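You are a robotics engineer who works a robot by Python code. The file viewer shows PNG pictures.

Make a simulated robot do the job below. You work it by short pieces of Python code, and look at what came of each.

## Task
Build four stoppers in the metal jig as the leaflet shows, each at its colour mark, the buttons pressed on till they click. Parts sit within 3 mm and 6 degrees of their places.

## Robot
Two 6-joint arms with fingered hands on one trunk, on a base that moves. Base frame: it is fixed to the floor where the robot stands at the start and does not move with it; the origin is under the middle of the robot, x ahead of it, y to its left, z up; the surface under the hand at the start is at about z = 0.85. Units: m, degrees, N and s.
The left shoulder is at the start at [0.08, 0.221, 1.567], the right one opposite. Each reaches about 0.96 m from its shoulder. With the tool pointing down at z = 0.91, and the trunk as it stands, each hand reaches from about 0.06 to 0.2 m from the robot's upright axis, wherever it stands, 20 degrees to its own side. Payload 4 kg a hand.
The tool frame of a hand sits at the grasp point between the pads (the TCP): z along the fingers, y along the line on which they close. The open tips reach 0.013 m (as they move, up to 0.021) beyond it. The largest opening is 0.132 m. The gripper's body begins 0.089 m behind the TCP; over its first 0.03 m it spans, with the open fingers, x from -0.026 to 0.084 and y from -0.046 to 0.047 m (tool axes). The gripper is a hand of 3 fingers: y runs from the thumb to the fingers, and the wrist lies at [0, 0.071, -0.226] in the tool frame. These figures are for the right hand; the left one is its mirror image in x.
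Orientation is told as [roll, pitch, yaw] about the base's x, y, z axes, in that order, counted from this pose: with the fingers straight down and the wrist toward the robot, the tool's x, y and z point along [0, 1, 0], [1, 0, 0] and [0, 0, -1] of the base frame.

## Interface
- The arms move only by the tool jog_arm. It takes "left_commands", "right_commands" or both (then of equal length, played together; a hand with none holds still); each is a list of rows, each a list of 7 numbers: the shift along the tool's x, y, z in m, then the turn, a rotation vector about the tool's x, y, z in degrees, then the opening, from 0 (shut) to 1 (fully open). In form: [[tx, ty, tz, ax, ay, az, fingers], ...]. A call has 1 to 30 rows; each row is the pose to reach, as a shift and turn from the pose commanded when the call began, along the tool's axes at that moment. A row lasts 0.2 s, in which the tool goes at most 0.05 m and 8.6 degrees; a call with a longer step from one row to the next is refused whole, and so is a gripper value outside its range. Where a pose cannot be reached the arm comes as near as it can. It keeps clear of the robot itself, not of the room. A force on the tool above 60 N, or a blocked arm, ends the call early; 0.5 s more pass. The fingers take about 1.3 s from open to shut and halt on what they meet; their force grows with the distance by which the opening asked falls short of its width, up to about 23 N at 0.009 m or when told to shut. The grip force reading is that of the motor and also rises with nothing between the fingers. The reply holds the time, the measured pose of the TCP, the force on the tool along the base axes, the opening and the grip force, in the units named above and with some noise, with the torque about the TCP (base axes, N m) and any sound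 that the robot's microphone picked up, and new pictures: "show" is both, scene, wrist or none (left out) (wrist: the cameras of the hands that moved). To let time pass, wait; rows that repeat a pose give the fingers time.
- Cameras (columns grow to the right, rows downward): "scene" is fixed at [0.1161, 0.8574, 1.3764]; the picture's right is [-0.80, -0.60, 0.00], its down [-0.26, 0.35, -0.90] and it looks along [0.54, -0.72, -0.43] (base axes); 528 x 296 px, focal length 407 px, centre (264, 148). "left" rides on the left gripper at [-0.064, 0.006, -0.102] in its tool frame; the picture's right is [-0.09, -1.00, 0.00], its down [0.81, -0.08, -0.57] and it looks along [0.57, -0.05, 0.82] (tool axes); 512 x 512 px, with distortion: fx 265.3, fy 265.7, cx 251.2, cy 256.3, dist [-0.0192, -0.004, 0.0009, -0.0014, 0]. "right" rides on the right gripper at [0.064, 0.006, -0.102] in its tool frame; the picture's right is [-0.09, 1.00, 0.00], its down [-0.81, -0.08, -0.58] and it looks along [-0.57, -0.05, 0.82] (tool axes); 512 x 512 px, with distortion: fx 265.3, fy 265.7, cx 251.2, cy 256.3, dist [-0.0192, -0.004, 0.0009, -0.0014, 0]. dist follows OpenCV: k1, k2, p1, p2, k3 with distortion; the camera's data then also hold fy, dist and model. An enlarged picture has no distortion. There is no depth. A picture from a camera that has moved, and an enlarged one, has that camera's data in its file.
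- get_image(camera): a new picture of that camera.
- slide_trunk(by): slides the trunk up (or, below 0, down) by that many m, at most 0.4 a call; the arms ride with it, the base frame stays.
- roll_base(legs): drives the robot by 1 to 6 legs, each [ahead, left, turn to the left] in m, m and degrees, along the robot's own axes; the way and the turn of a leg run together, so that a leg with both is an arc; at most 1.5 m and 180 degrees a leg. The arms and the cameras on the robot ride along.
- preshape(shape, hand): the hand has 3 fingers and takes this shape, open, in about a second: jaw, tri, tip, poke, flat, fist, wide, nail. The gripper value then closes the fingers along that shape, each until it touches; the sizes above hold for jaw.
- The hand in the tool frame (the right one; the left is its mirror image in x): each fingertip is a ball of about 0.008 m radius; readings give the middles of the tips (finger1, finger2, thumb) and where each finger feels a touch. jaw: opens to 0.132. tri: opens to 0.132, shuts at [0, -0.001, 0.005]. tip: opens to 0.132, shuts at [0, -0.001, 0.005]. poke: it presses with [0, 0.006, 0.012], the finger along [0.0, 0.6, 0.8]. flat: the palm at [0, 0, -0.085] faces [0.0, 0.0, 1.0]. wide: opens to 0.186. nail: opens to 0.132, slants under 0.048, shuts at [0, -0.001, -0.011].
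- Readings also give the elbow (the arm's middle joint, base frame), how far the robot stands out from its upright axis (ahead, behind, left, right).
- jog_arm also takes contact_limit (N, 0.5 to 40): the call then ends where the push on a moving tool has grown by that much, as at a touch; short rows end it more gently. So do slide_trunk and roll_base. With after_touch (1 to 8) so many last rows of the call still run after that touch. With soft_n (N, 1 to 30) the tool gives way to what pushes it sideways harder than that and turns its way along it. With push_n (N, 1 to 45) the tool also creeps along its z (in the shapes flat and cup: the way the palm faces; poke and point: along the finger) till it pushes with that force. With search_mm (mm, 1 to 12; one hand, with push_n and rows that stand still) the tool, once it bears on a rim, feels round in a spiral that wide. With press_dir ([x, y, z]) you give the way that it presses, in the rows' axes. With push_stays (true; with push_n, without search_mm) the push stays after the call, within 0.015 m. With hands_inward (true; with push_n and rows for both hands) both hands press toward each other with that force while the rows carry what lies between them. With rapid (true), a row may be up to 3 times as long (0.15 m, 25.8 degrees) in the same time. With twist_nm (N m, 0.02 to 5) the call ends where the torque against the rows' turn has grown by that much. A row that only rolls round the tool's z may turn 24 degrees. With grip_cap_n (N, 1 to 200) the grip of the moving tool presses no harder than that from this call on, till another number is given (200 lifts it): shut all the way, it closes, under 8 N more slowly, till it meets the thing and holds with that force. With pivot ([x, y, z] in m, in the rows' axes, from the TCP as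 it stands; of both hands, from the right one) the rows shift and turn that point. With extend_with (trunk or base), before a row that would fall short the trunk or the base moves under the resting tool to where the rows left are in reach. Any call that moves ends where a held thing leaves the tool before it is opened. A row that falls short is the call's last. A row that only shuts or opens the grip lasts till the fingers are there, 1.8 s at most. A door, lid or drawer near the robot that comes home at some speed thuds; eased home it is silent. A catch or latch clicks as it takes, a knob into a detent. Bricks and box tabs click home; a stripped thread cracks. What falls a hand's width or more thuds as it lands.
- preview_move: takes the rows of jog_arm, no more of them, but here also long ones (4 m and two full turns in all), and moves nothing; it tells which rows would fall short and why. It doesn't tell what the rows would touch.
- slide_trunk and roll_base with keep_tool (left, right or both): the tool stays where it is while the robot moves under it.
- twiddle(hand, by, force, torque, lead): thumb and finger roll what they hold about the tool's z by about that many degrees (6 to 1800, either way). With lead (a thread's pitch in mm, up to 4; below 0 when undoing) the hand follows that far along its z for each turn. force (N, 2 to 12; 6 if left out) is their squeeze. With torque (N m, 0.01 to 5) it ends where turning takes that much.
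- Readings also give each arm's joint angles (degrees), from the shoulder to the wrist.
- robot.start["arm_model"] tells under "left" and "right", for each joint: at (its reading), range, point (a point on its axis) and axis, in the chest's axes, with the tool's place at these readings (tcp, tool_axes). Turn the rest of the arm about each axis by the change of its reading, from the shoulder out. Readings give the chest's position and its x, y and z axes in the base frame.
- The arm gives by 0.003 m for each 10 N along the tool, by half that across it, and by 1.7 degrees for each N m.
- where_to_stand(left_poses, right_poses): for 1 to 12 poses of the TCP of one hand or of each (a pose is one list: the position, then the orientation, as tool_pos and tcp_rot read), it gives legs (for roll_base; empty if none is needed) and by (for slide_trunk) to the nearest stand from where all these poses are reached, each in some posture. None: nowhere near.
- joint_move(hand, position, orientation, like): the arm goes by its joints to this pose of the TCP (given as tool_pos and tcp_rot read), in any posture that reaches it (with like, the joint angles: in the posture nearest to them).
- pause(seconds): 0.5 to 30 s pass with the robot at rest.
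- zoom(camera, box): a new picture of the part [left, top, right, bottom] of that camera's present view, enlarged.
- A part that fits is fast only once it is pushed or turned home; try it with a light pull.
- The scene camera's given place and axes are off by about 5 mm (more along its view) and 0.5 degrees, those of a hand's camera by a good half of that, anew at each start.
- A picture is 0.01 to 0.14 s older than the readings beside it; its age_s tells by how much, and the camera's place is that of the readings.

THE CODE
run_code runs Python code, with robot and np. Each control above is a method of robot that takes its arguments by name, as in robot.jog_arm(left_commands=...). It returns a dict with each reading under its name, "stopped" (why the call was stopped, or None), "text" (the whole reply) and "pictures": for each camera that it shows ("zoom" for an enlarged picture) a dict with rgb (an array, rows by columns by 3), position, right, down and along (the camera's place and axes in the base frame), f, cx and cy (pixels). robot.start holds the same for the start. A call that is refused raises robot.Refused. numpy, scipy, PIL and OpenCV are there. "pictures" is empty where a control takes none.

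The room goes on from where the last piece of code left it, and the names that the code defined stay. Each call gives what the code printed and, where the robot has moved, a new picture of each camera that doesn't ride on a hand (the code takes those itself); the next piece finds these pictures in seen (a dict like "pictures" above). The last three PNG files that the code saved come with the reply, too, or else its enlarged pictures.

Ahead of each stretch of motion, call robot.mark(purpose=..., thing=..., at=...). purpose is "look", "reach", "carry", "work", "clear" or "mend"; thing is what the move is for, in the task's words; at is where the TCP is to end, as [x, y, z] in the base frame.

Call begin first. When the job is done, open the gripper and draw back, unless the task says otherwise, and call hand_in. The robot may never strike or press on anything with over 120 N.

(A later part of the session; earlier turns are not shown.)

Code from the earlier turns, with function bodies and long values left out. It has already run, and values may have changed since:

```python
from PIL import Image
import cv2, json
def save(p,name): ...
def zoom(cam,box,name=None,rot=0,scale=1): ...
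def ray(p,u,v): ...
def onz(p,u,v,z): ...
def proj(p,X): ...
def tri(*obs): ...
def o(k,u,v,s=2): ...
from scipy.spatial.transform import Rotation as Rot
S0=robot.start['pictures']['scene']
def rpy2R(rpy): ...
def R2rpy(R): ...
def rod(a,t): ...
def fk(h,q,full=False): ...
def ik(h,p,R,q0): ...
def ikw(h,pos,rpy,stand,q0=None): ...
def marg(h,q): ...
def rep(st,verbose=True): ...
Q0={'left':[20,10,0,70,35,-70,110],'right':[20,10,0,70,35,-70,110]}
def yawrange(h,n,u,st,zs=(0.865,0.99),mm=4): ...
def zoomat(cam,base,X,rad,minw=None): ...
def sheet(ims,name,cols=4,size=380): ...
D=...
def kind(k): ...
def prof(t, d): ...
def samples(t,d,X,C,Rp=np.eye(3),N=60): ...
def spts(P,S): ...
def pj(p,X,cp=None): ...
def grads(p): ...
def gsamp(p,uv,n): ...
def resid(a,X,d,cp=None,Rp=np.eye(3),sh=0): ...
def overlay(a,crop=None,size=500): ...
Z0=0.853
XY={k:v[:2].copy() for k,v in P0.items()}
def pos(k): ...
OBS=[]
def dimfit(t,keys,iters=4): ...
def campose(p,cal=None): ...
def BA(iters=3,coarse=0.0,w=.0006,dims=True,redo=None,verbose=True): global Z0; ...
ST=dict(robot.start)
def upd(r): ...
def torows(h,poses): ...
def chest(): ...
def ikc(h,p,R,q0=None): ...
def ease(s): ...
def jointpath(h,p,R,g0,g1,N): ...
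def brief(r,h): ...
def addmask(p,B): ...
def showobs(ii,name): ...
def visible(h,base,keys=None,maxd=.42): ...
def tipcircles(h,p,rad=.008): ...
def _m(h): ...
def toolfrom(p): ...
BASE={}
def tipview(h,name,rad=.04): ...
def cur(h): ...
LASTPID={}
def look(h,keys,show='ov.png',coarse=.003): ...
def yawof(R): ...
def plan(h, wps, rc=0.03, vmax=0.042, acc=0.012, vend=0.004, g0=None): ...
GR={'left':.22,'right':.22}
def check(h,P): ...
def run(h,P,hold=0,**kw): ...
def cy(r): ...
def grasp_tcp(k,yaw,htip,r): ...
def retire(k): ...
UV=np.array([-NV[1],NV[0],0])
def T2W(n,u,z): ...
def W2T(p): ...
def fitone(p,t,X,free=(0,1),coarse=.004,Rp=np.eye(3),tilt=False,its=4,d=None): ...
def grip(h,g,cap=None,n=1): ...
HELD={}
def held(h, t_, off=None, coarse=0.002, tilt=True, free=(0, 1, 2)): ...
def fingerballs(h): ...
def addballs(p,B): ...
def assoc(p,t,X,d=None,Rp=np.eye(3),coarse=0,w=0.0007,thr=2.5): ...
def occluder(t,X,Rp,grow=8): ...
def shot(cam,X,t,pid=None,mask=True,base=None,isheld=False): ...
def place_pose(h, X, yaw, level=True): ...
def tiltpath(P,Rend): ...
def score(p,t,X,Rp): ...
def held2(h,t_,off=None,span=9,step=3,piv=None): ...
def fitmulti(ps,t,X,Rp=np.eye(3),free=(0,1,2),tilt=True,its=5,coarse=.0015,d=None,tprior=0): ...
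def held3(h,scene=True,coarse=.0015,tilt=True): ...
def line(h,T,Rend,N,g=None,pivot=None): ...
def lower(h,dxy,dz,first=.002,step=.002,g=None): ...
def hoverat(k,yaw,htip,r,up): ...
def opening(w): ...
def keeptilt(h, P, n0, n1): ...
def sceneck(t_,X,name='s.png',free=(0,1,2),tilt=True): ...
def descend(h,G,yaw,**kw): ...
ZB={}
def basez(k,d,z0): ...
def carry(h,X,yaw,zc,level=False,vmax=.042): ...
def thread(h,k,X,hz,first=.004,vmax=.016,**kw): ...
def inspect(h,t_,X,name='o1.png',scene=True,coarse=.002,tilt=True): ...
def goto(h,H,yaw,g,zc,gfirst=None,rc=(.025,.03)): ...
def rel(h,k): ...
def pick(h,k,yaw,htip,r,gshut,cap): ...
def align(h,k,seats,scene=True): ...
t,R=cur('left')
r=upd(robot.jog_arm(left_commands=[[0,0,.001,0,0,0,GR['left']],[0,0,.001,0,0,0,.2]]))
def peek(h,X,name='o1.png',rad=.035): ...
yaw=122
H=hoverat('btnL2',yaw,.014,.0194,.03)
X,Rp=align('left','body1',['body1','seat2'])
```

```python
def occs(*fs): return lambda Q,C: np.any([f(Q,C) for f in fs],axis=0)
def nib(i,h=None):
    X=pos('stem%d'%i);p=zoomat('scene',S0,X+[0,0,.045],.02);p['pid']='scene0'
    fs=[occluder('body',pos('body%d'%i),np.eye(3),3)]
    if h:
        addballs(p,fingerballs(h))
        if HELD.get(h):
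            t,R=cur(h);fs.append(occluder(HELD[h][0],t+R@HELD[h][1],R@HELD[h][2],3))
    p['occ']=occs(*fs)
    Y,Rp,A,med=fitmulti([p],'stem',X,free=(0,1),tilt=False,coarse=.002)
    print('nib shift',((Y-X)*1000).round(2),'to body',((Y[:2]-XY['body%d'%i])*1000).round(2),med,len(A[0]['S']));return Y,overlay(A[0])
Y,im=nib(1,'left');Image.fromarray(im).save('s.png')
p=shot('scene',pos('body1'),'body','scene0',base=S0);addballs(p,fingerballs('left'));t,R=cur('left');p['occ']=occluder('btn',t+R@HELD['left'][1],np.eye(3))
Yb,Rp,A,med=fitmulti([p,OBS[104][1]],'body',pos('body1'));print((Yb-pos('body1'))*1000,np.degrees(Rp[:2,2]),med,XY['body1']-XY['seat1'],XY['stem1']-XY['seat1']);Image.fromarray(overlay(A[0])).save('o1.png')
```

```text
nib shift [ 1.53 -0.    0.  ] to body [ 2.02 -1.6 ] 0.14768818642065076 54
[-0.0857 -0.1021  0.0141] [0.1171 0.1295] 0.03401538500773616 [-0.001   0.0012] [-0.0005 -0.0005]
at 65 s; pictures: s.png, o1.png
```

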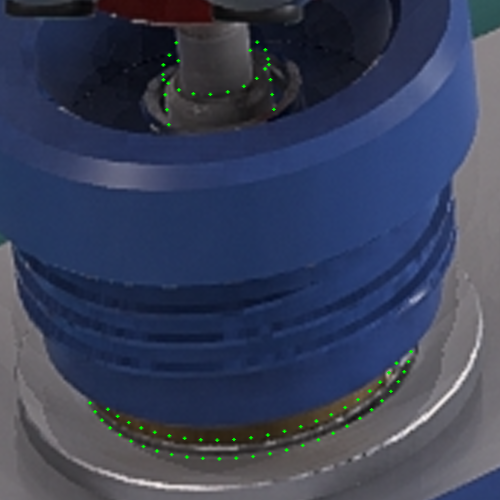

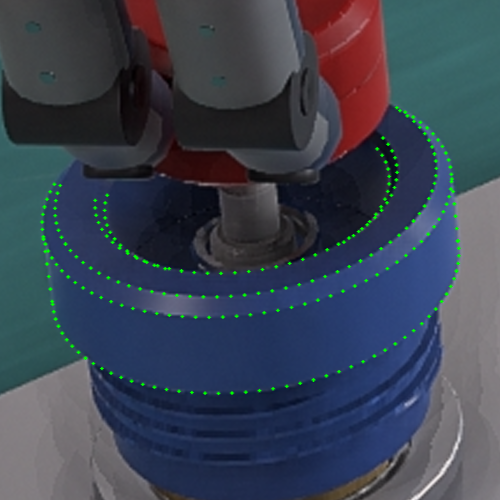

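```python
XY['aim']=XY['seat1']+[-.0004,.0008];ZB['aim']=0
thread('left','aim',X,.0525,first=.003,vmax=.005)
X,Rp=align('left','aim',['body1','seat2']);print(XY['body1']-XY['seat1'])
```

```text
left rows 2 t 66.0 stop None err mm [-0.42  0.62  1.53] rpy [ -0.01   0.01 124.69] F [-0.3, -0.2, -0.4] gap 0.0332 grip 8.2 marg 31.6
  > left_touch: [[-0.0076, 0.0194, 0.005], [0.0091, 0.0194, 0.0047], [0.001, -0.0182, 0.0036]]
held btn tool mm [ 1.31  0.29 18.35] axis(base) deg [0.24 1.03] med 0.087 n [128] at [0.6598 0.424  0.9194]
pose corr [0.39 0.02 0.36]
held btn tool mm [ 1.54  0.2  18.69] axis(base) deg [0.25 1.32] med 0.086 n [128, 50] at [0.6597 0.4233 0.9187]
offset to aim [-0.48 -0.   53.38]
[-0.0009  0.0012]
at 66 s; pictures: scene, ov.png, o1.png
```

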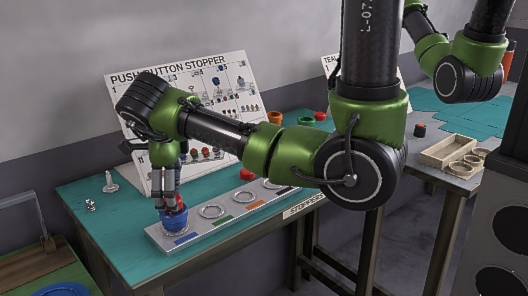

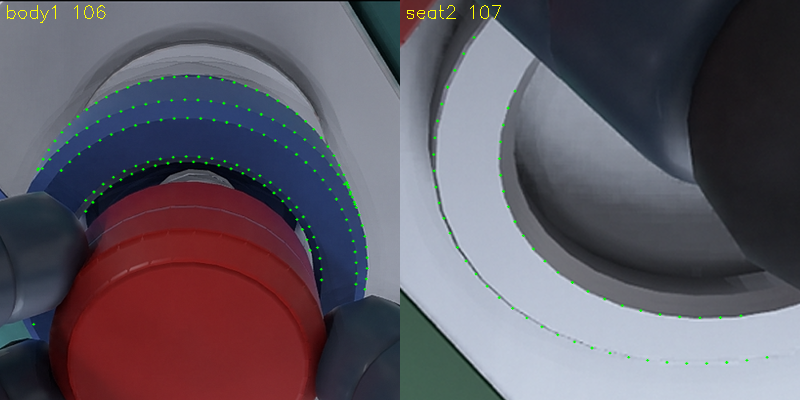

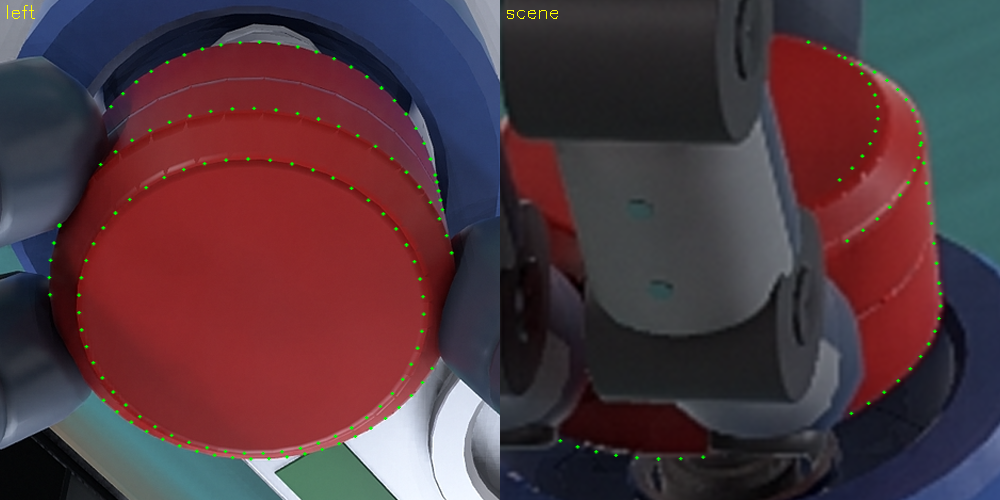

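```python
e=X-pos('aim')
r=run('left',lower('left',-e[:2]*.7,e[2]-.0455,first=.0015,step=.0015),contact_limit=4)
X,Rp=align('left','aim',['body1','seat2']);print(XY['body1']-XY['seat1'])
```

```text
left rows 6 t 67.6 stop None err mm [ 0.31  0.1  -1.65] rpy [  0.07   0.01 124.74] F [0.2, -0.6, -0.5] gap 0.0332 grip 7.8 marg 32.2
  > left_touch: [[-0.0078, 0.0194, 0.0049], [0.0089, 0.0191, 0.005], [0.0008, -0.0187, 0.0042]]
held btn tool mm [ 0.48  0.35 17.47] axis(base) deg [-0.2   0.39] med 0.122 n [127] at [0.6611 0.4241 0.9104]
pose corr [-0.3   0.7  -0.36]
held btn tool mm [ 0.66  0.35 17.59] axis(base) deg [-0.12  0.57] med 0.109 n [127, 23] at [0.6605 0.424  0.911 ]
offset to aim [ 0.29  0.72 45.68]
[-0.001   0.0012]
at 68 s; pictures: scene, ov.png, o1.png
```

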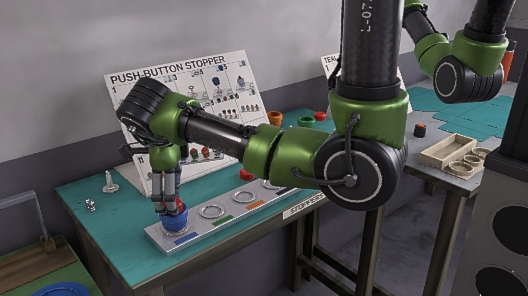

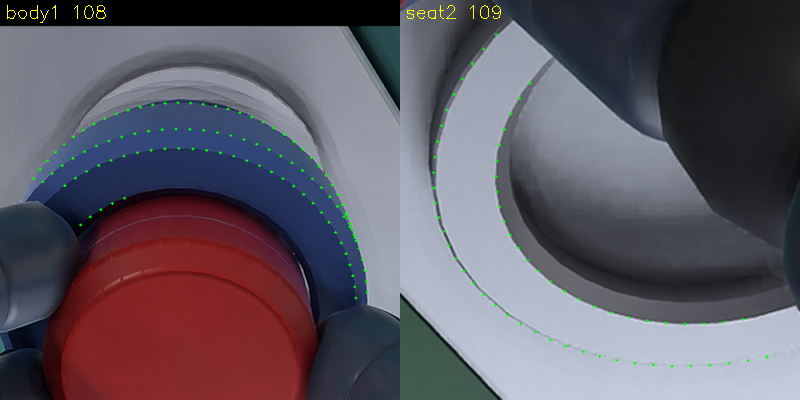

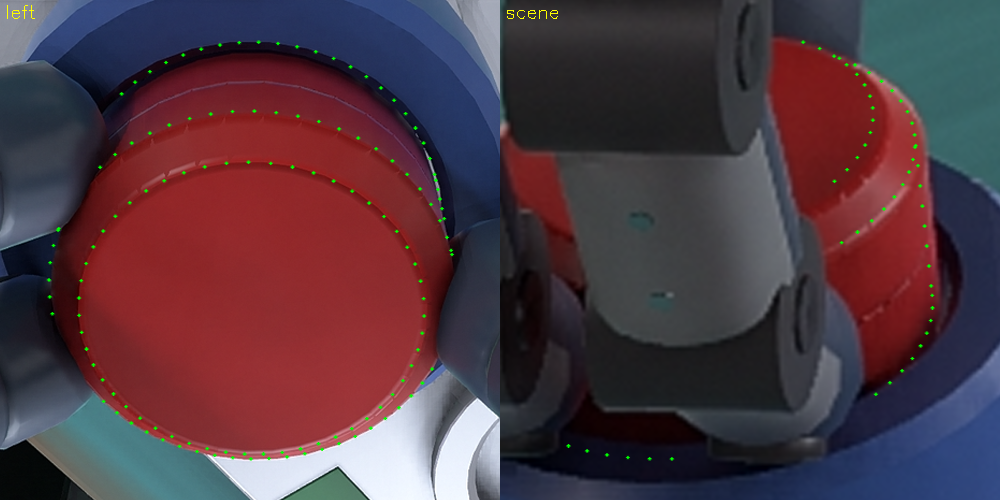

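```python
t,R=cur('left');HELD['left']=None
B=pos('aim');up=.021
Tp=np.r_[(B-R@np.array([0,.002,0]))[:2],t[2]+up]
robot.mark(purpose='work',thing='first button',at=(Tp-[0,0,.008]).tolist())
P=[(t,R,opening(.047)),(t+[0,0,.008],R,opening(.047)),(Tp-[0,0,.003],R,opening(.047)),(Tp,R,opening(.047)),(Tp,R,0.02)]
run('left',P,grip_cap_n=200);print(ST['left_fingertips'])
look('left',['body1','seat2'],show=None)
ZB['btn1']=.044;XY['btn1']=XY['aim'].copy()
def btnfit(i,h=None,name='o1.png',z=None,coarse=.003):
    X=pos('body%d'%i)+[0,0,(z or .044)-.0086];oc=occluder('body',pos('body%d'%i),np.eye(3),10);ps=[]
    if h:
        cur(h);pid=LASTPID[h][0] if LASTPID.get(h,(0,0))[1]==ST['time_s'] else None
        ps.append(shot(h,X,'btn',pid,base=BASE[h]))
    p=shot('scene',X,'btn','scene0',base=S0)
    for hh in('left','right'):
        if np.linalg.norm(cur(hh)[0]-X)<.2: addballs(p,fingerballs(hh))
    ps.append(p)
    for p in ps: p['occ']=oc
    Y,Rp,A,med=fitmulti(ps,'btn',X,coarse=coarse,free=(0,1,2) if h else (2,),tilt=bool(h))
    print('button',i,'from seat mm',((Y-pos('seat%d'%i))*1000).round(2),'tilt',np.degrees(Rp[:2,2]).round(1),'med',round(med,3),[len(a['S']) for a in A])
    sheet([(a['p']['cam'],overlay(a)) for a in A],name,len(A),500);return Y
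Y=btnfit(1,'left');t,R=cur('left');print('top in tool',R.T@(Y+[0,0,D['k_H']]-t))
```

```text
left rows 5 t 72.0 stop None err mm [-0.26  1.15  0.3 ] rpy [ -0.03   0.04 124.72] F [-0.1, -0.9, -0.4] gap 0.0019 grip 0.1 marg 30.6
[[-0.0118, 0.0057, 0.0042], [0.0113, 0.0058, 0.0039], [-0.0004, -0.0073, 0.0024]]
pose corr [0.59 0.31 0.19]
button 1 from seat mm [-0.52  0.99 42.78] tilt [0.7 0.8] med 0.063 [52, 78]
top in tool [0.0001 0.0018 0.0212]
at 72 s; pictures: scene, o1.png
```

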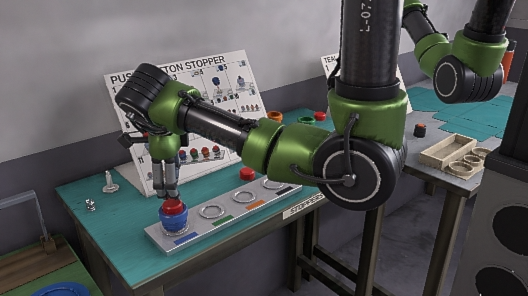

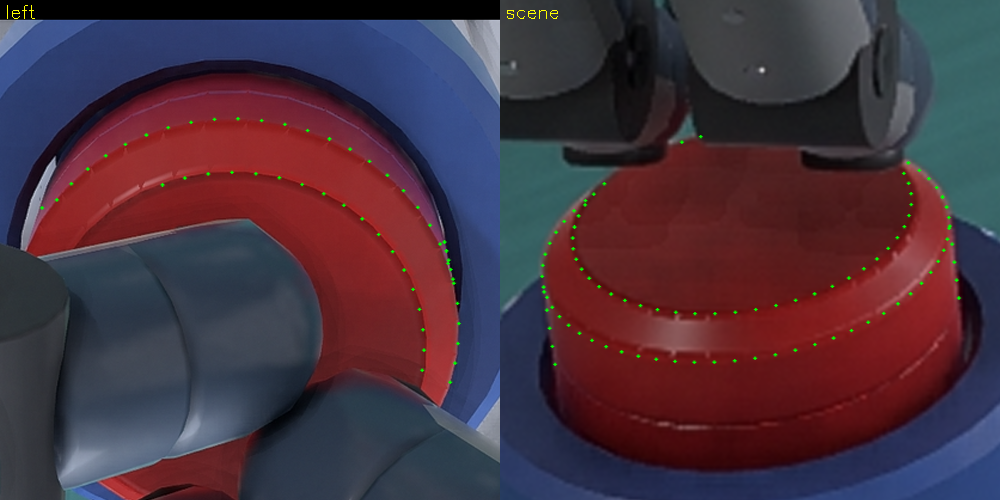

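```python
r=run('left',lower('left',[0,0],.022,first=.005,step=.0017),contact_limit=20);print(r['text'])
look('left',['body1','seat2'],show=None)
Y=btnfit(1,'left',z=.041);t,R=cur('left');print('top in tool',R.T@(Y+[0,0,D['k_H']]-t))
```

```text
left rows 11 t 74.6 stop stopped in row 10 (left hand): the force on the tool changed by as much as was asked; the commanded pose now lies on the row's line, as far along as the tool got err mm [ 2.02 -1.32 14.67] rpy [ -0.07   0.48 124.73] F [-1.0, -0.8, 3.9] gap 0.0018 grip 0.2 marg 31.3
  > left_touch: [[-0.0076, 0.0079, 0.0154], [0.0152, 0.008, 0.0147], [0.0041, -0.01, 0.0155]]
  > heard: snap
time_s: 74.6
left_tool_pos: [0.6644, 0.42, 0.9422]
left_tcp_rot: [0.1, 0.4, 124.7]
left_wrist_force: [-1.0, -0.8, 3.9]
left_wrist_torque: [-0.02, 0.02, -0.04]
left_finger_gap: 0.0018
left_grip_force: 0.2
left_shape: jaw
left_fingertips: [[-0.0116, 0.0097, 0.0063], [0.0119, 0.0099, 0.0053], [-0.0005, -0.0106, 0.0042]]
left_touch: [[-0.0076, 0.0079, 0.0154], [0.0152, 0.008, 0.0147], [0.0041, -0.01, 0.0155]]
left_joint angles: [22.2, -10.3, 0.0, 111.1, 36.5, -83.0, 115.8]
left_elbow: [0.2827, 0.4179, 1.1416]
right_tool_pos: [0.5654, -0.223, 1.041]
right_tcp_rot: [-0.3, 0.0, -152.1]
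right_wrist_force: [-0.1, 0.0, -0.4]
right_wrist_torque: [-0.01, 0.0, 0.01]
right_finger_gap: 0.0285
right_grip_force: 0.1
right_shape: jaw
right_fingertips: [[0.0122, 0.022, 0.0046], [-0.0126, 0.0216, 0.0051], [0.0001, -0.0229, 0.0039]]
right_joint angles: [29.6, 2.4, 0.0, 115.0, 37.7, -98.9, 122.9]
right_elbow: [0.2584, -0.0392, 1.1422]
left joints allow a turn about the tool's z of: [50.0, -40.0]
trunk travel left (down, up): [-0.769, 0.071]
robot x, y, heading: [0.185, 0.2258, -12.0]
stands out: [0.521, 0.29, 0.404, 0.47]
chest position: [0.1918, 0.2235, 1.5154]
chest axes: [[0.978, -0.2085, -0.0015], [0.2085, 0.978, 0.0003], [0.0014, -0.0006, 1.0]]
heard: snap
stopped in row 10 (left hand): the force on the tool changed by as much as was asked; the commanded pose now lies on the row's line, as far along as the tool got
pose corr [-0.68  0.33  0.81]
button 1 from seat mm [ 0.    0.97 41.73] tilt [0.9 0.7] med 0.102 [42, 46]
top in tool [-0.0002  0.0032  0.0144]
at 75 s; pictures: scene, o1.png
```

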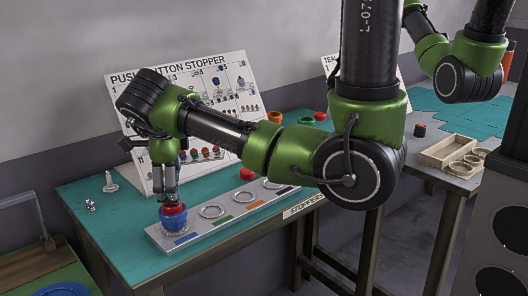

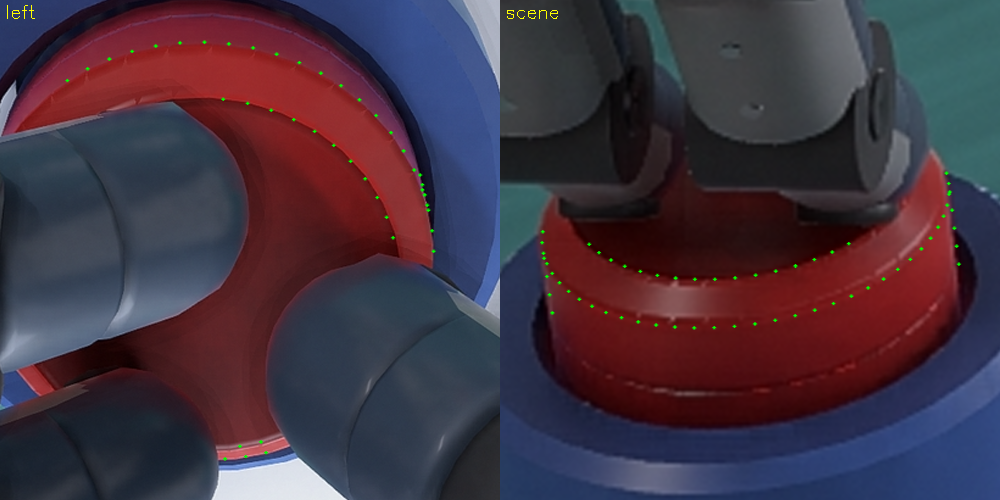

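```python
t,R=cur('left');XY['btn1']=Y[:2].copy();ZB['btn1']=.0418
G=grasp_tcp('btn1',yawof(R),.018,.0194);R=rpy2R([0,0,yawof(R)])
robot.mark(purpose='work',thing='first button',at=G.tolist())
o_=opening(.048)
P=[(t+[0,0,.004],R,.02),(np.r_[G[:2],t[2]+.005],R,.02),(np.r_[G[:2],t[2]+.005],R,o_),(G+[0,0,.008],R,o_),(G+[0,0,.002],R,o_),(G,R,o_)]
run('left',P)
look('left',['body1','seat2'],show=None);rel('left','btn1');print(ST['left_fingertips'])
```

```text
left rows 6 t 76.9 stop None err mm [ 0.45  1.01 -0.95] rpy [ -0.03  -0.64 124.67] F [0.1, -0.2, 0.9] gap 0.046 grip 0.0 marg 30.8
pose corr [-0.7   0.19  0.43]
btn1 in tool mm [ 0.5 -0.6 21.5]
[[-0.0116, 0.0315, 0.006], [0.0125, 0.0315, 0.0064], [-0.0007, -0.0336, 0.0049]]
at 77 s; pictures: scene, 585_zoom.png, 587_zoom.png
```

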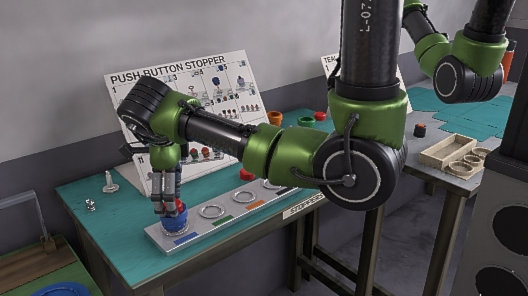

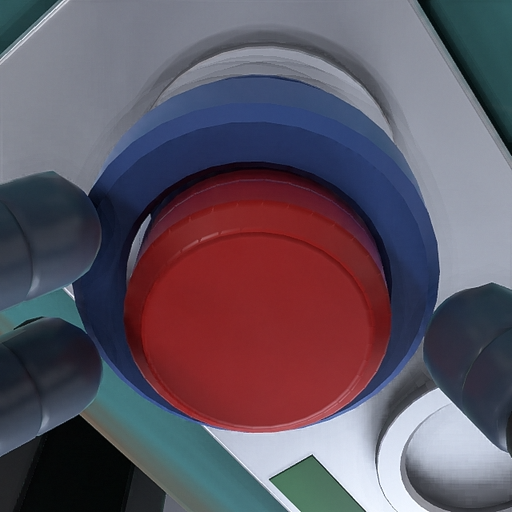

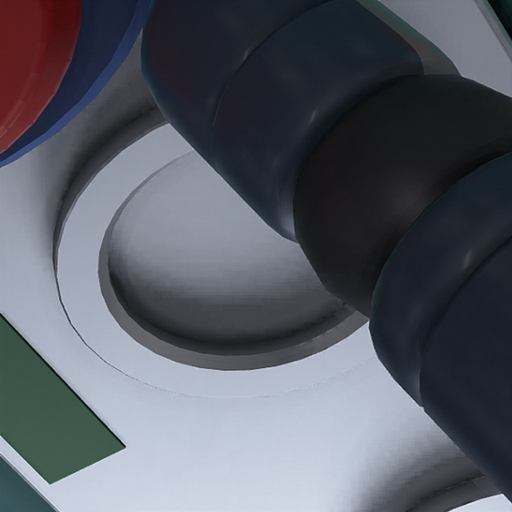

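```python
b=[.0003,-.001,-.002,0,0,0]
r=upd(robot.jog_arm(left_commands=[b+[o_],b+[.15]],grip_cap_n=8));GR['left']=.15;brief(r,'left');print([l for l in r['text'].split('\n') if 'touch' in l])
def heights(i,h,name='o1.png'):
    cur(h);p=shot('scene',pos('body%d'%i),'body','scene0',base=S0);addballs(p,fingerballs(h));p['occ']=occluder('btn',pos('body%d'%i)+[0,0,.0335],np.eye(3),10)
    q=shot(h,pos('body%d'%i),'body',None,base=BASE[h]);q['occ']=p['occ']
    Y,Rp,A,med=fitmulti([p],'body',pos('body%d'%i),free=(2,),tilt=False,coarse=.004);print('body z off mm',round((Y-pos('body%d'%i))[2]*1000,2),round(med,3))
    return zoomat('scene',S0,pos('body%d'%i)+[0,0,.022],.04)['rgb']
im0=heights(1,'left')
r=upd(robot.jog_arm(left_commands=[[0,0,-.0015,0,0,0,.15],[0,0,-.003,0,0,0,.15]]));brief(r,'left')
im1=heights(1,'left');sheet([('before',im0),('pulled',im1)],'o1.png',2,600)
```

```text
left t 77.9 stop None pos [0.6621, 0.4211, 0.9293] rot [0.0, -0.7, 124.7] F [0.3, -0.5, 0.1] gap 0.0323 grip 8.0 tips [[-0.0116, 0.0235, 0.0052], [0.012, 0.0241, 0.0048], [-0.0002, -0.0239, 0.0035]]
['left_touch: [[-0.0099, 0.0193, 0.0048], [0.0092, 0.0179, 0.0054], [0.0015, -0.0176, 0.0035]]']
body z off mm 1.27 0.107
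left t 78.7 stop None pos [0.6626, 0.422, 0.9334] rot [0.0, -0.7, 124.8] F [0.0, -0.7, -0.2] gap 0.0323 grip 8.3 tips [[-0.0116, 0.0235, 0.0052], [0.012, 0.0241, 0.0048], [-0.0002, -0.0239, 0.0035]]
body z off mm 4.1 0.127
at 79 s; pictures: scene, o1.png
```

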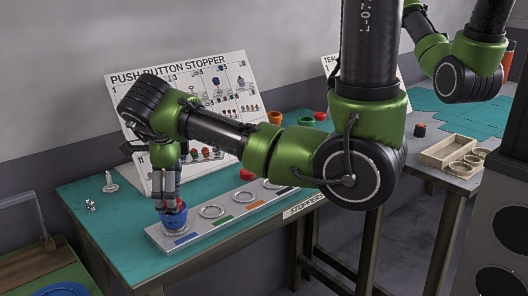

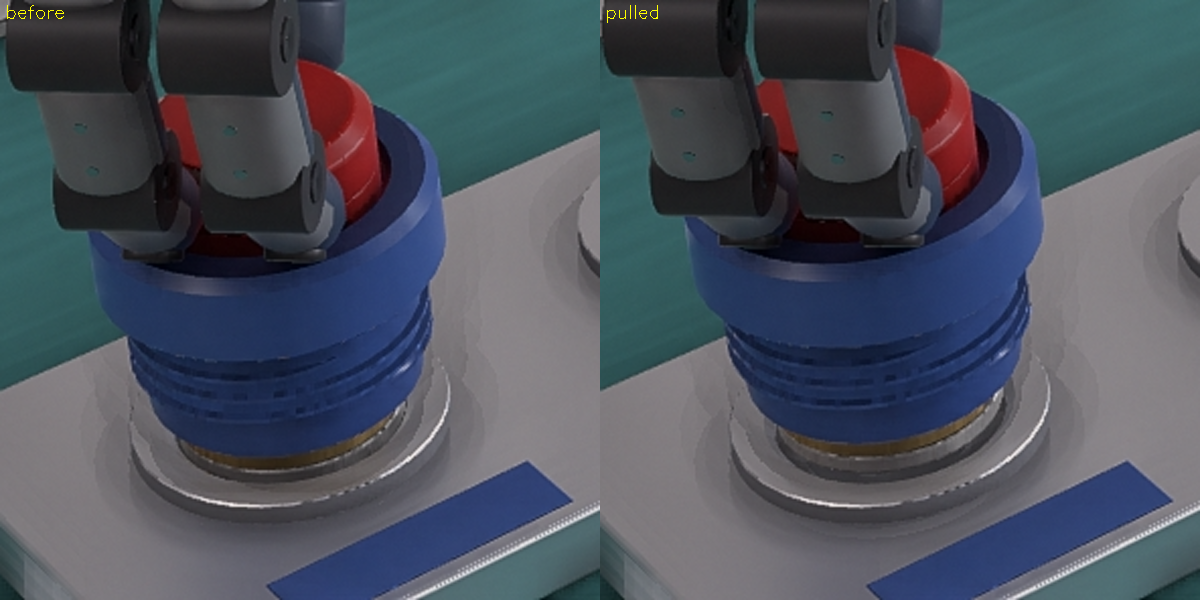

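```python
retire('body1');look('left',['seat2'],show=None)
def bodyfit(i,h,dz=0,name='o1.png',btn=True):
    X=pos('body%d'%i)+[0,0,dz];ps=[]
    if h:
        cur(h);pid=LASTPID[h][0] if LASTPID.get(h,(0,0))[1]==ST['time_s'] else None
        ps.append(shot(h,X,'body',pid,base=BASE[h]))
    p=shot('scene',X,'body','scene0',base=S0)
    if h: addballs(p,fingerballs(h))
    ps.append(p)
    if btn:
        for p in ps: p['occ']=occluder('btn',X+[0,0,.0335],np.eye(3),10)
    Y,Rp,A,med=fitmulti(ps,'body',X,coarse=.002,free=(0,1,2) if h else (0,1))
    print('body',i,'from seat mm',((Y-pos('seat%d'%i))*1000).round(2),'tilt',np.degrees(Rp[:2,2]).round(1),'med',round(med,3))
    sheet([(a['p']['cam'],overlay(a)) for a in A],name,len(A),500);return Y,Rp
Y,Rp=bodyfit(1,'left',.004)
```

```text
pose corr [ 0.58 -0.4  -0.17]
body 1 from seat mm [ 0.12  1.61 12.87] tilt [-0.3  0.6] med 0.064
at 79 s; pictures: o1.png
```

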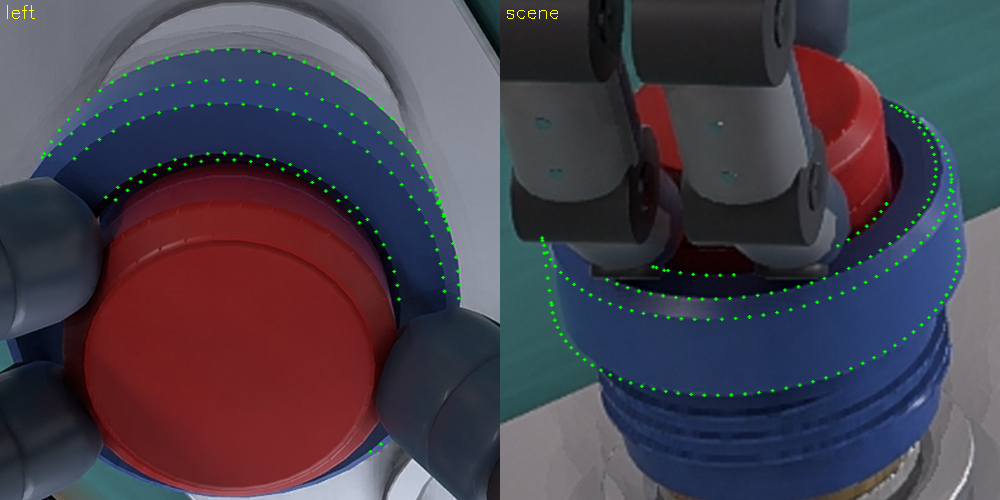

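```python
r=run('left',lower('left',[-.0004,-.0009],.0052,first=.0013,step=.0013),contact_limit=3)
look('left',['seat2'],show=None);Y,Rp=bodyfit(1,'left',.000)
def rayc(p,u,v,cam):
    p['cam']=cam;C,M=campose(p);d=M@np.array([(u+.5-p['cx'])/p['f'],(v+.5-p['cy'])/p['f'],1]);return C,d/np.linalg.norm(d)
def onzc(p,u,v,z,cam): C,d=rayc(p,u,v,cam);return C+d*(z-C[2])/d[2]
def onu(p,u,v,u0,cam): C,d=rayc(p,u,v,cam);return C+d*(u0-C@UV)/(d@UV)
print('front L',W2T(onzc(*o('a',724,276),Z0,'scene')),W2T(onzc(*o('l2',458,155),Z0+.003,'left')),'back L',W2T(onzc(*o('a',483,62),Z0,'scene')))
print('front R',W2T(onzc(*o('c',148,305),Z0,'scene')),W2T(onzc(*o('r1',908,113),Z0+.003,'right')))
print('top L',W2T(onu(S0,102.5,73,.531,'scene')),'stemB',W2T(pos('stemB')))
for y in (150,160,165,170):
    q,e=ikc('left',grasp_tcp('stemB',y-12,.03,.006),rpy2R([0,0,y-12]),Q0['left']);q2,e2=ikc('left',grasp_tcp('stemB',y-12,.03,.006)+[0,0,.06],rpy2R([0,0,y-12]),Q0['left']);print(y,q.round(0),e,q2.round(0),e2)
```

```text
left rows 4 t 79.9 stop None err mm [-0.75 -1.13 -0.15] rpy [ -0.16  -0.65 124.63] F [-0.1, -0.2, 2.9] gap 0.0324 grip 8.1 marg 32.6
  > left_touch: [[-0.0096, 0.0191, 0.0045], [0.0092, 0.0184, 0.0048], [0.0021, -0.0188, 0.0036]]
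pose corr [ 0.15 -0.45 -0.16]
body 1 from seat mm [-0.57 -0.17  8.65] tilt [0.  0.8] med 0.058
front L [0.7239 0.5331 0.8512] [0.7209 0.5339 0.8542] back L [0.9107 0.5336 0.8512]
front R [0.7241 0.1108 0.8512] [0.7208 0.1151 0.8542]
top L [0.8763 0.531  1.1177] stemB [0.8146 0.5817 0.8512]
150 [ 14.  32.   0.  46.  34. -53. 121.] 0 [ 14.  29.   0.  61.  30. -63. 128.] 0
160 [ 13.  30.   0.  49.  28. -48. 134.] 0 [ 13.  28.   0.  64.  24. -59. 140.] 0
165 [ 13.  29.   0.  51.  25. -46. 141.] 0 [ 13.  27.   0.  65.  21. -57. 146.] 0
170 [ 12.  29.   0.  52.  20. -44. 148.] 0 [ 12.  26.   0.  65.  17. -55. 153.] 0
at 80 s; pictures: scene, o1.png
```

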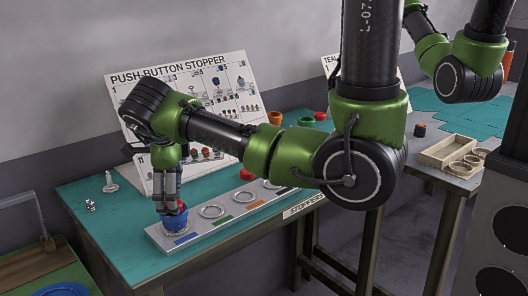

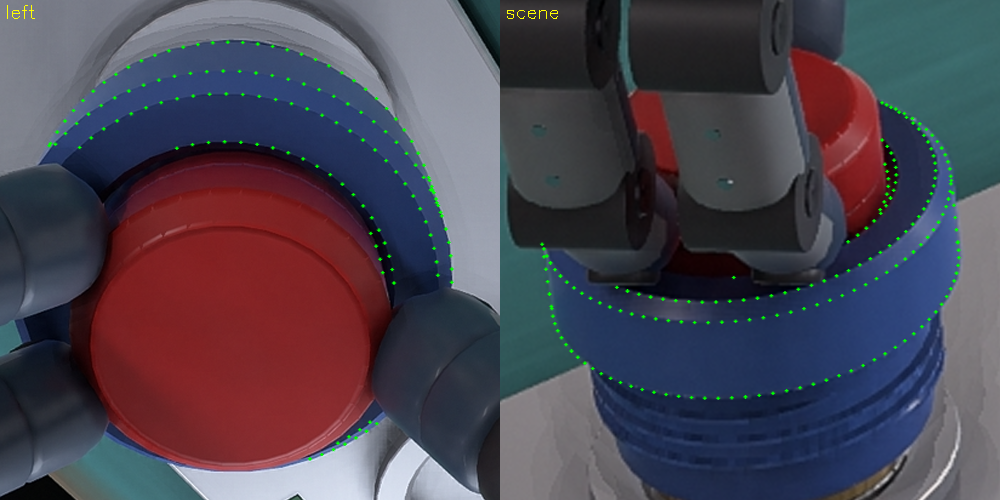

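```python
t,R=cur('left');p=zoomat('scene',S0,t+R@[0,.03,-.14],.13);im=cv2.resize(p['rgb'],None,fx=3,fy=3,interpolation=cv2.INTER_CUBIC)
for z,y in((-.09,0),(-.11,0),(-.13,.005),(-.15,.015),(-.17,.03),(-.2,.05),(-.226,.071)):
    for x,c in((.03,(0,255,0)),(.04,(255,255,0)),(.05,(255,0,0)),(.06,(255,0,255)),(0,(255,255,255))):
        q=pj(p,t+R@[x,y,z])[0]*3+1;cv2.circle(im,(int(q[0]),int(q[1])),3,c,-1)
Image.fromarray(im[:,300:1300]).save('o1.png')
```

```text
at 80 s; pictures: o1.png
```

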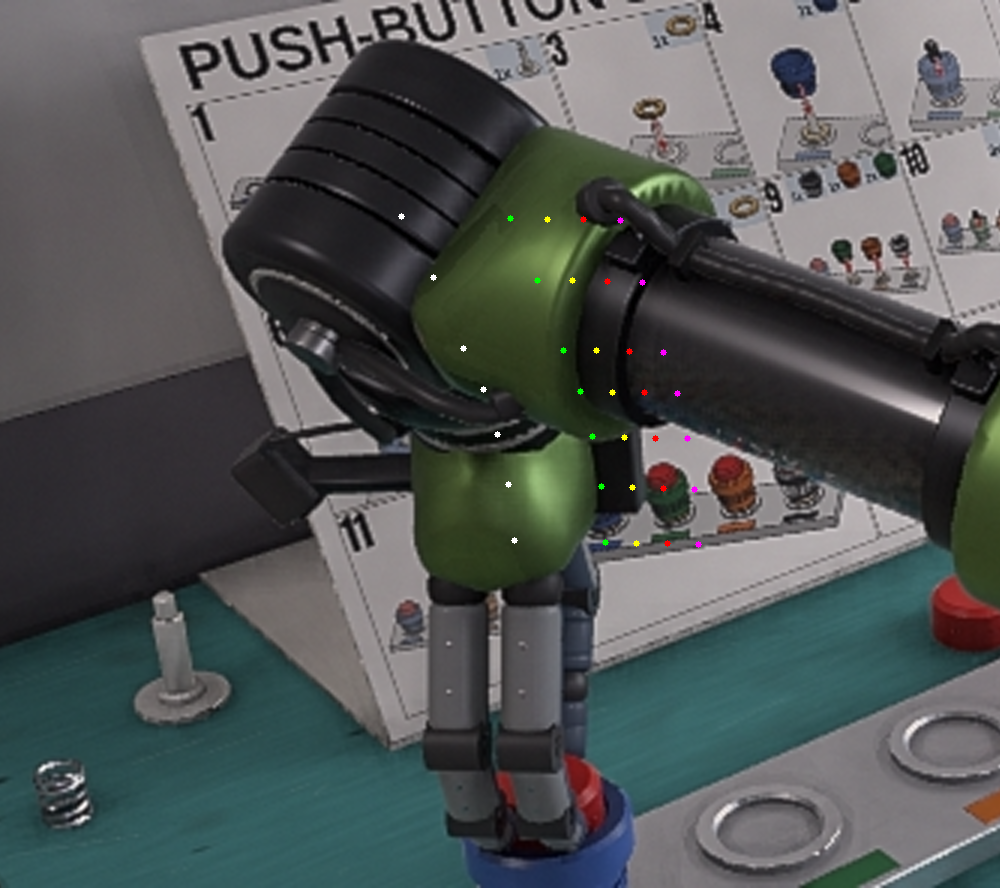

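```python
def decomp(R,h):
    z=-R[:,2];v=np.cross([0,0,1],z);s=np.linalg.norm(v);lv=v/max(s,1e-9)*np.arcsin(s)
    y=yawof(Rot.from_rotvec(-lv).as_matrix()@R);sg=1 if h=='left' else -1
    if y*sg<-60: y+=360*sg
    return y,np.degrees(lv[:2])
def comp(y,lv): return Rot.from_rotvec([lv[0],lv[1],0],degrees=True).as_matrix()@rpy2R([0,0,y])
def leanto(d,ang):
    v=np.cross([0,0,1],d);return (v/np.linalg.norm(v)*ang)[:2]
def plan2(h,wps,rc=.03,vmax=.042,acc=.012,vend=.004):
    # wps: (position, yaw, opening, lean); None keeps the one before
    p0,Rs=cur(h);y0,l0=decomp(Rs,h);W=[np.r_[p0,y0,GR[h],l0]]
    for p,y,g,l in wps: W.append(np.r_[p,W[-1][3] if y is None else y,W[-1][4] if g is None else g,W[-1][5:] if l is None else l])
    W=np.array(W);Dn=[W[0]]
    for i in range(1,len(W)):
        if i<len(W)-1:
            la=np.linalg.norm(W[i,:3]-W[i-1,:3]);lb=np.linalg.norm(W[i+1,:3]-W[i,:3]);r_=rc[i-1] if np.ndim(rc) else rc
            a=W[i]+(W[i-1]-W[i])*min(r_/max(la,1e-6),.5);b=W[i]+(W[i+1]-W[i])*min(r_/max(lb,1e-6),.5)
            Dn+=list(np.linspace(Dn[-1],a,60)[1:])+[(1-t)**2*a+2*t*(1-t)*W[i]+t*t*b for t in np.linspace(0,1,30)[1:]]
        else: Dn+=list(np.linspace(Dn[-1],W[i],60)[1:])
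    Dn=np.array(Dn);dd=np.diff(Dn,axis=0)
    s=np.r_[0,np.cumsum(np.maximum(np.maximum(np.linalg.norm(dd[:,:3],axis=1),np.linalg.norm(dd[:,[3,5,6]],axis=1)/7.5*vmax),1e-9))];L=s[-1]
    ss=np.linspace(0,L,400);sm=(ss[1:]+ss[:-1])/2;v=np.minimum(vmax,np.minimum(np.sqrt(vend**2+2*acc*sm),np.sqrt(vend**2+2*acc*.7*(L-sm))))
    tt=np.r_[0,np.cumsum(np.diff(ss)/v)];N=max(1,int(np.ceil(tt[-1])));si=np.interp(np.arange(1,N+1)/N*tt[-1],tt,ss)
    Q=np.stack([np.interp(si,s,Dn[:,j]) for j in range(7)],1)
    return [(q[:3],comp(q[3],q[5:]),float(np.clip(q[4],0,1))) for q in Q]
def grasp2(k,yaw,htip,r,lv=(0,0)):
    R=comp(yaw,lv);return pos(k)+[0,0,htip]-R@np.array([0,cy(r),.0047])
def release_rows(h,g,up=.001):
    t,R=cur(h);return [(t+[0,0,up*0],R,g)]
LB=leanto(UV,10);yaw=146
G=grasp2('stemB',yaw,.031,.006,LB);H=G+[0,0,.043]+UV*.004;t,R=cur('left')
robot.mark(purpose='clear',thing='blue stopper',at=(t+[0,0,.03]).tolist())
grip('left',opening(.046))
robot.mark(purpose='reach',thing='second stem',at=G.tolist())
P=plan2('left',[(np.r_[t[:2],Z0+.112],None,None,None),(T2W(.73,.61,Z0+.108),yaw,.22,LB),(np.r_[H[:2],Z0+.095],yaw,None,None),(H,None,None,None)],rc=[.015,.04,.02])
run('left',P)
look('left',['stemB','springL2']);rel('left','stemB');save(BASE['left'],'l.png')
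XY['body1']=Y[:2].copy();bodyfit(1,None,name='o1.png')
```

```text
left t 81.3 stop None F [-0.1, -0.5, 0.1] gap 0.0471 grip 0.1 tips [[-0.0116, 0.0322, 0.005], [0.0117, 0.0318, 0.0045], [0.0007, -0.0319, 0.0034]]
left rows 11 t 84.0 stop None err mm [-1.66  0.48 -1.59] rpy [  9.56   3.65 146.04] F [0.1, -0.9, -0.2] gap 0.0291 grip 0.0 marg 29.3
pose corr [-0.08  0.05 -0.61]
stemB in tool mm [-8.5   4.32 77.28]
body 1 from seat mm [-1.05  0.02  8.6 ] tilt [ 0.3 -0.1] med 0.08
at 84 s; pictures: scene, ov.png, l.png, o1.png
```

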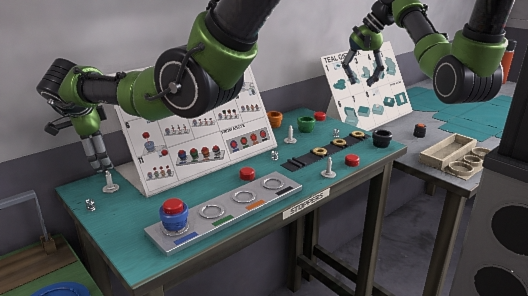

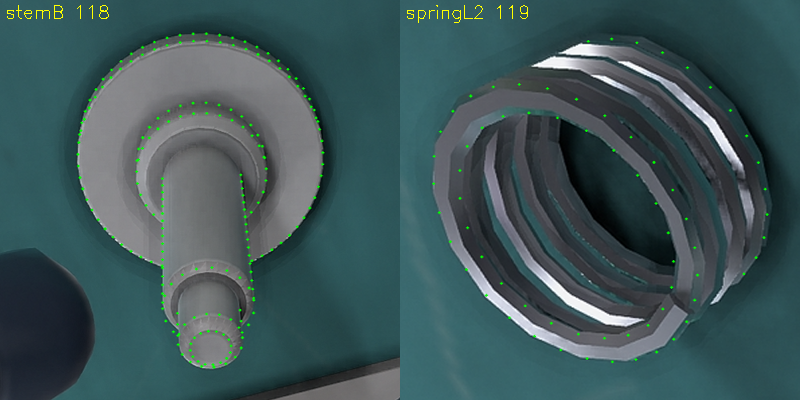

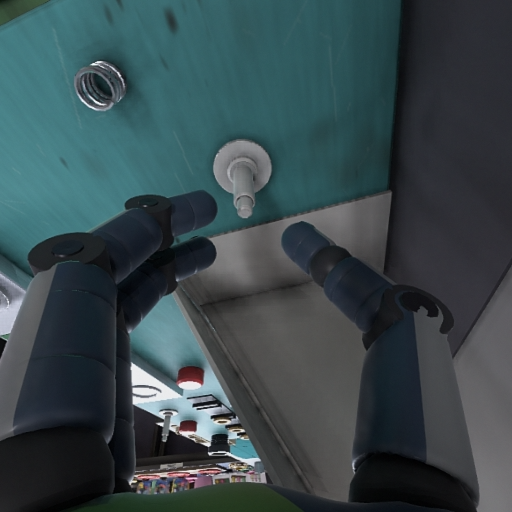

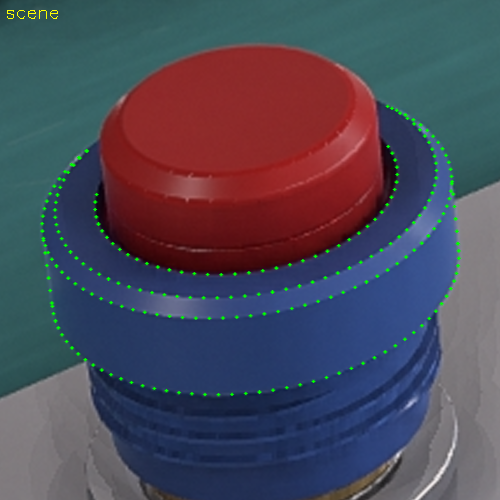

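```python
G=grasp2('stemB',yaw,.031,.006,LB);t,R=cur('left')
r=run('left',plan2('left',[(G+[0,0,.022],None,None,None),(G,yaw,None,LB)],rc=.005,vmax=.014,vend=.002,acc=.008),contact_limit=5)
look('left',['stemB']);t,R=cur('left');v=R.T@(pos('stemB')+[0,0,.031]-t);print(v*1000)
```

```text
left rows 5 t 86.2 stop None err mm [0.77 1.82 0.45] rpy [  9.12   3.67 146.47] F [1.1, 0.5, -0.5] gap 0.0292 grip 0.0 marg 40.3
pose corr [-0.21  0.37  0.98]
[0.7731 2.4424 4.827 ]
at 86 s; pictures: scene, ov.png
```

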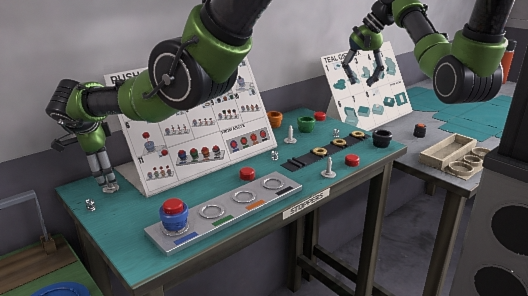

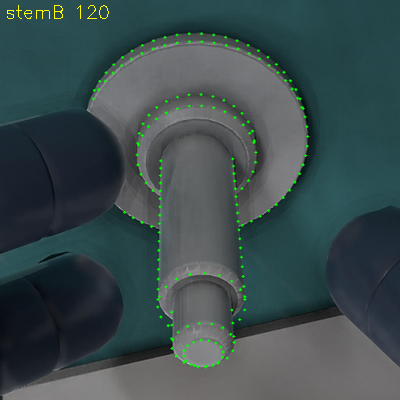

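```python
grip('left',0,3.5)
t,R=cur('left');HELD['left']=('stem',R.T@(pos('stemB')-t),R.T)
X,Rp,ims=held3('left');sheet(ims,'o1.png',2,600);retire('stemB')
```

```text
left t 87.8 stop None F [0.5, -0.3, 0.0] gap 0.0001 grip 3.0 tips [[-0.0117, 0.0099, 0.0055], [0.012, 0.0098, 0.0065], [0.0003, -0.0079, 0.0047]]
  > left_touch: [[-0.006, 0.0069, 0.0081], [0.0067, 0.0079, 0.0052], [-0.0003, 0.0, 0.0041]]
held stem tool mm [-3.68  5.81 35.77] axis(base) deg [-0.69 -0.09] med 0.081 n [138, 103] at [0.9169 0.4009 0.8512]
at 88 s; pictures: scene, o1.png
```

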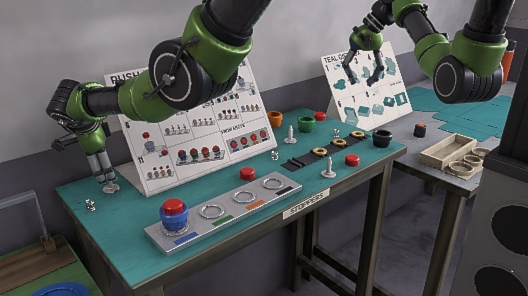

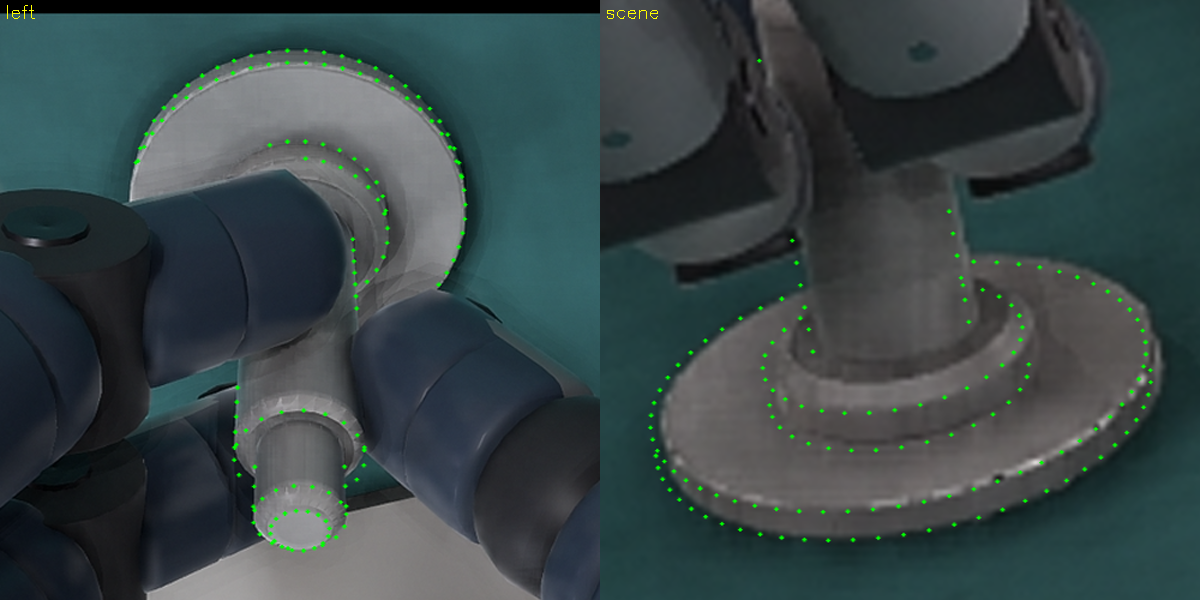

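```python
X,Rp,ims=held3('left',scene=False)
T,Rt_=place_pose('left',pos('seat2')+[0,0,.010],135);y_,l_=decomp(Rt_,'left');t,R=cur('left');print(y_,l_)
robot.mark(purpose='carry',thing='second stem',at=(T-[0,0,.010]).tolist())
P=plan2('left',[(np.r_[t[:2],Z0+.09]+UV*.004,None,None,None),(T2W(.68,.58,Z0+.125),None,None,None),(np.r_[T[:2],Z0+.105],y_,None,l_),(T,None,None,None)],rc=[.02,.05,.03],vmax=.036)
run('left',P)
X,Rp=align('left','seat2',['seat2','seat3'])
```

```text
held stem tool mm [-3.81  5.81 35.14] axis(base) deg [-0.45  0.33] med 0.052 n [140] at [0.917  0.4011 0.8518]
135.0 [-8.596   4.1772]
left rows 14 t 91.2 stop None err mm [ 0.29 -2.91  0.35] rpy [  9.16   3.27 135.25] F [-0.1, -0.2, 0.2] gap 0.0001 grip 3.3 marg 33.1
  > left_touch: [[-0.0054, 0.0063, 0.0059], [0.0062, 0.007, 0.0043], [0.0001, 0.0005, 0.0049]]
held stem tool mm [-2.94  5.4  34.54] axis(base) deg [0.72 1.06] med 0.1 n [101] at [0.6416 0.3308 0.8764]
pose corr [ 0.14 -0.28  0.56]
held stem tool mm [-2.81  5.38 34.84] axis(base) deg [1.16 1.46] med 0.078 n [106, 125] at [0.6415 0.3304 0.8754]
offset to seat2 [-0.09 -4.27 10.22]
at 91 s; pictures: scene, ov.png, o1.png
```

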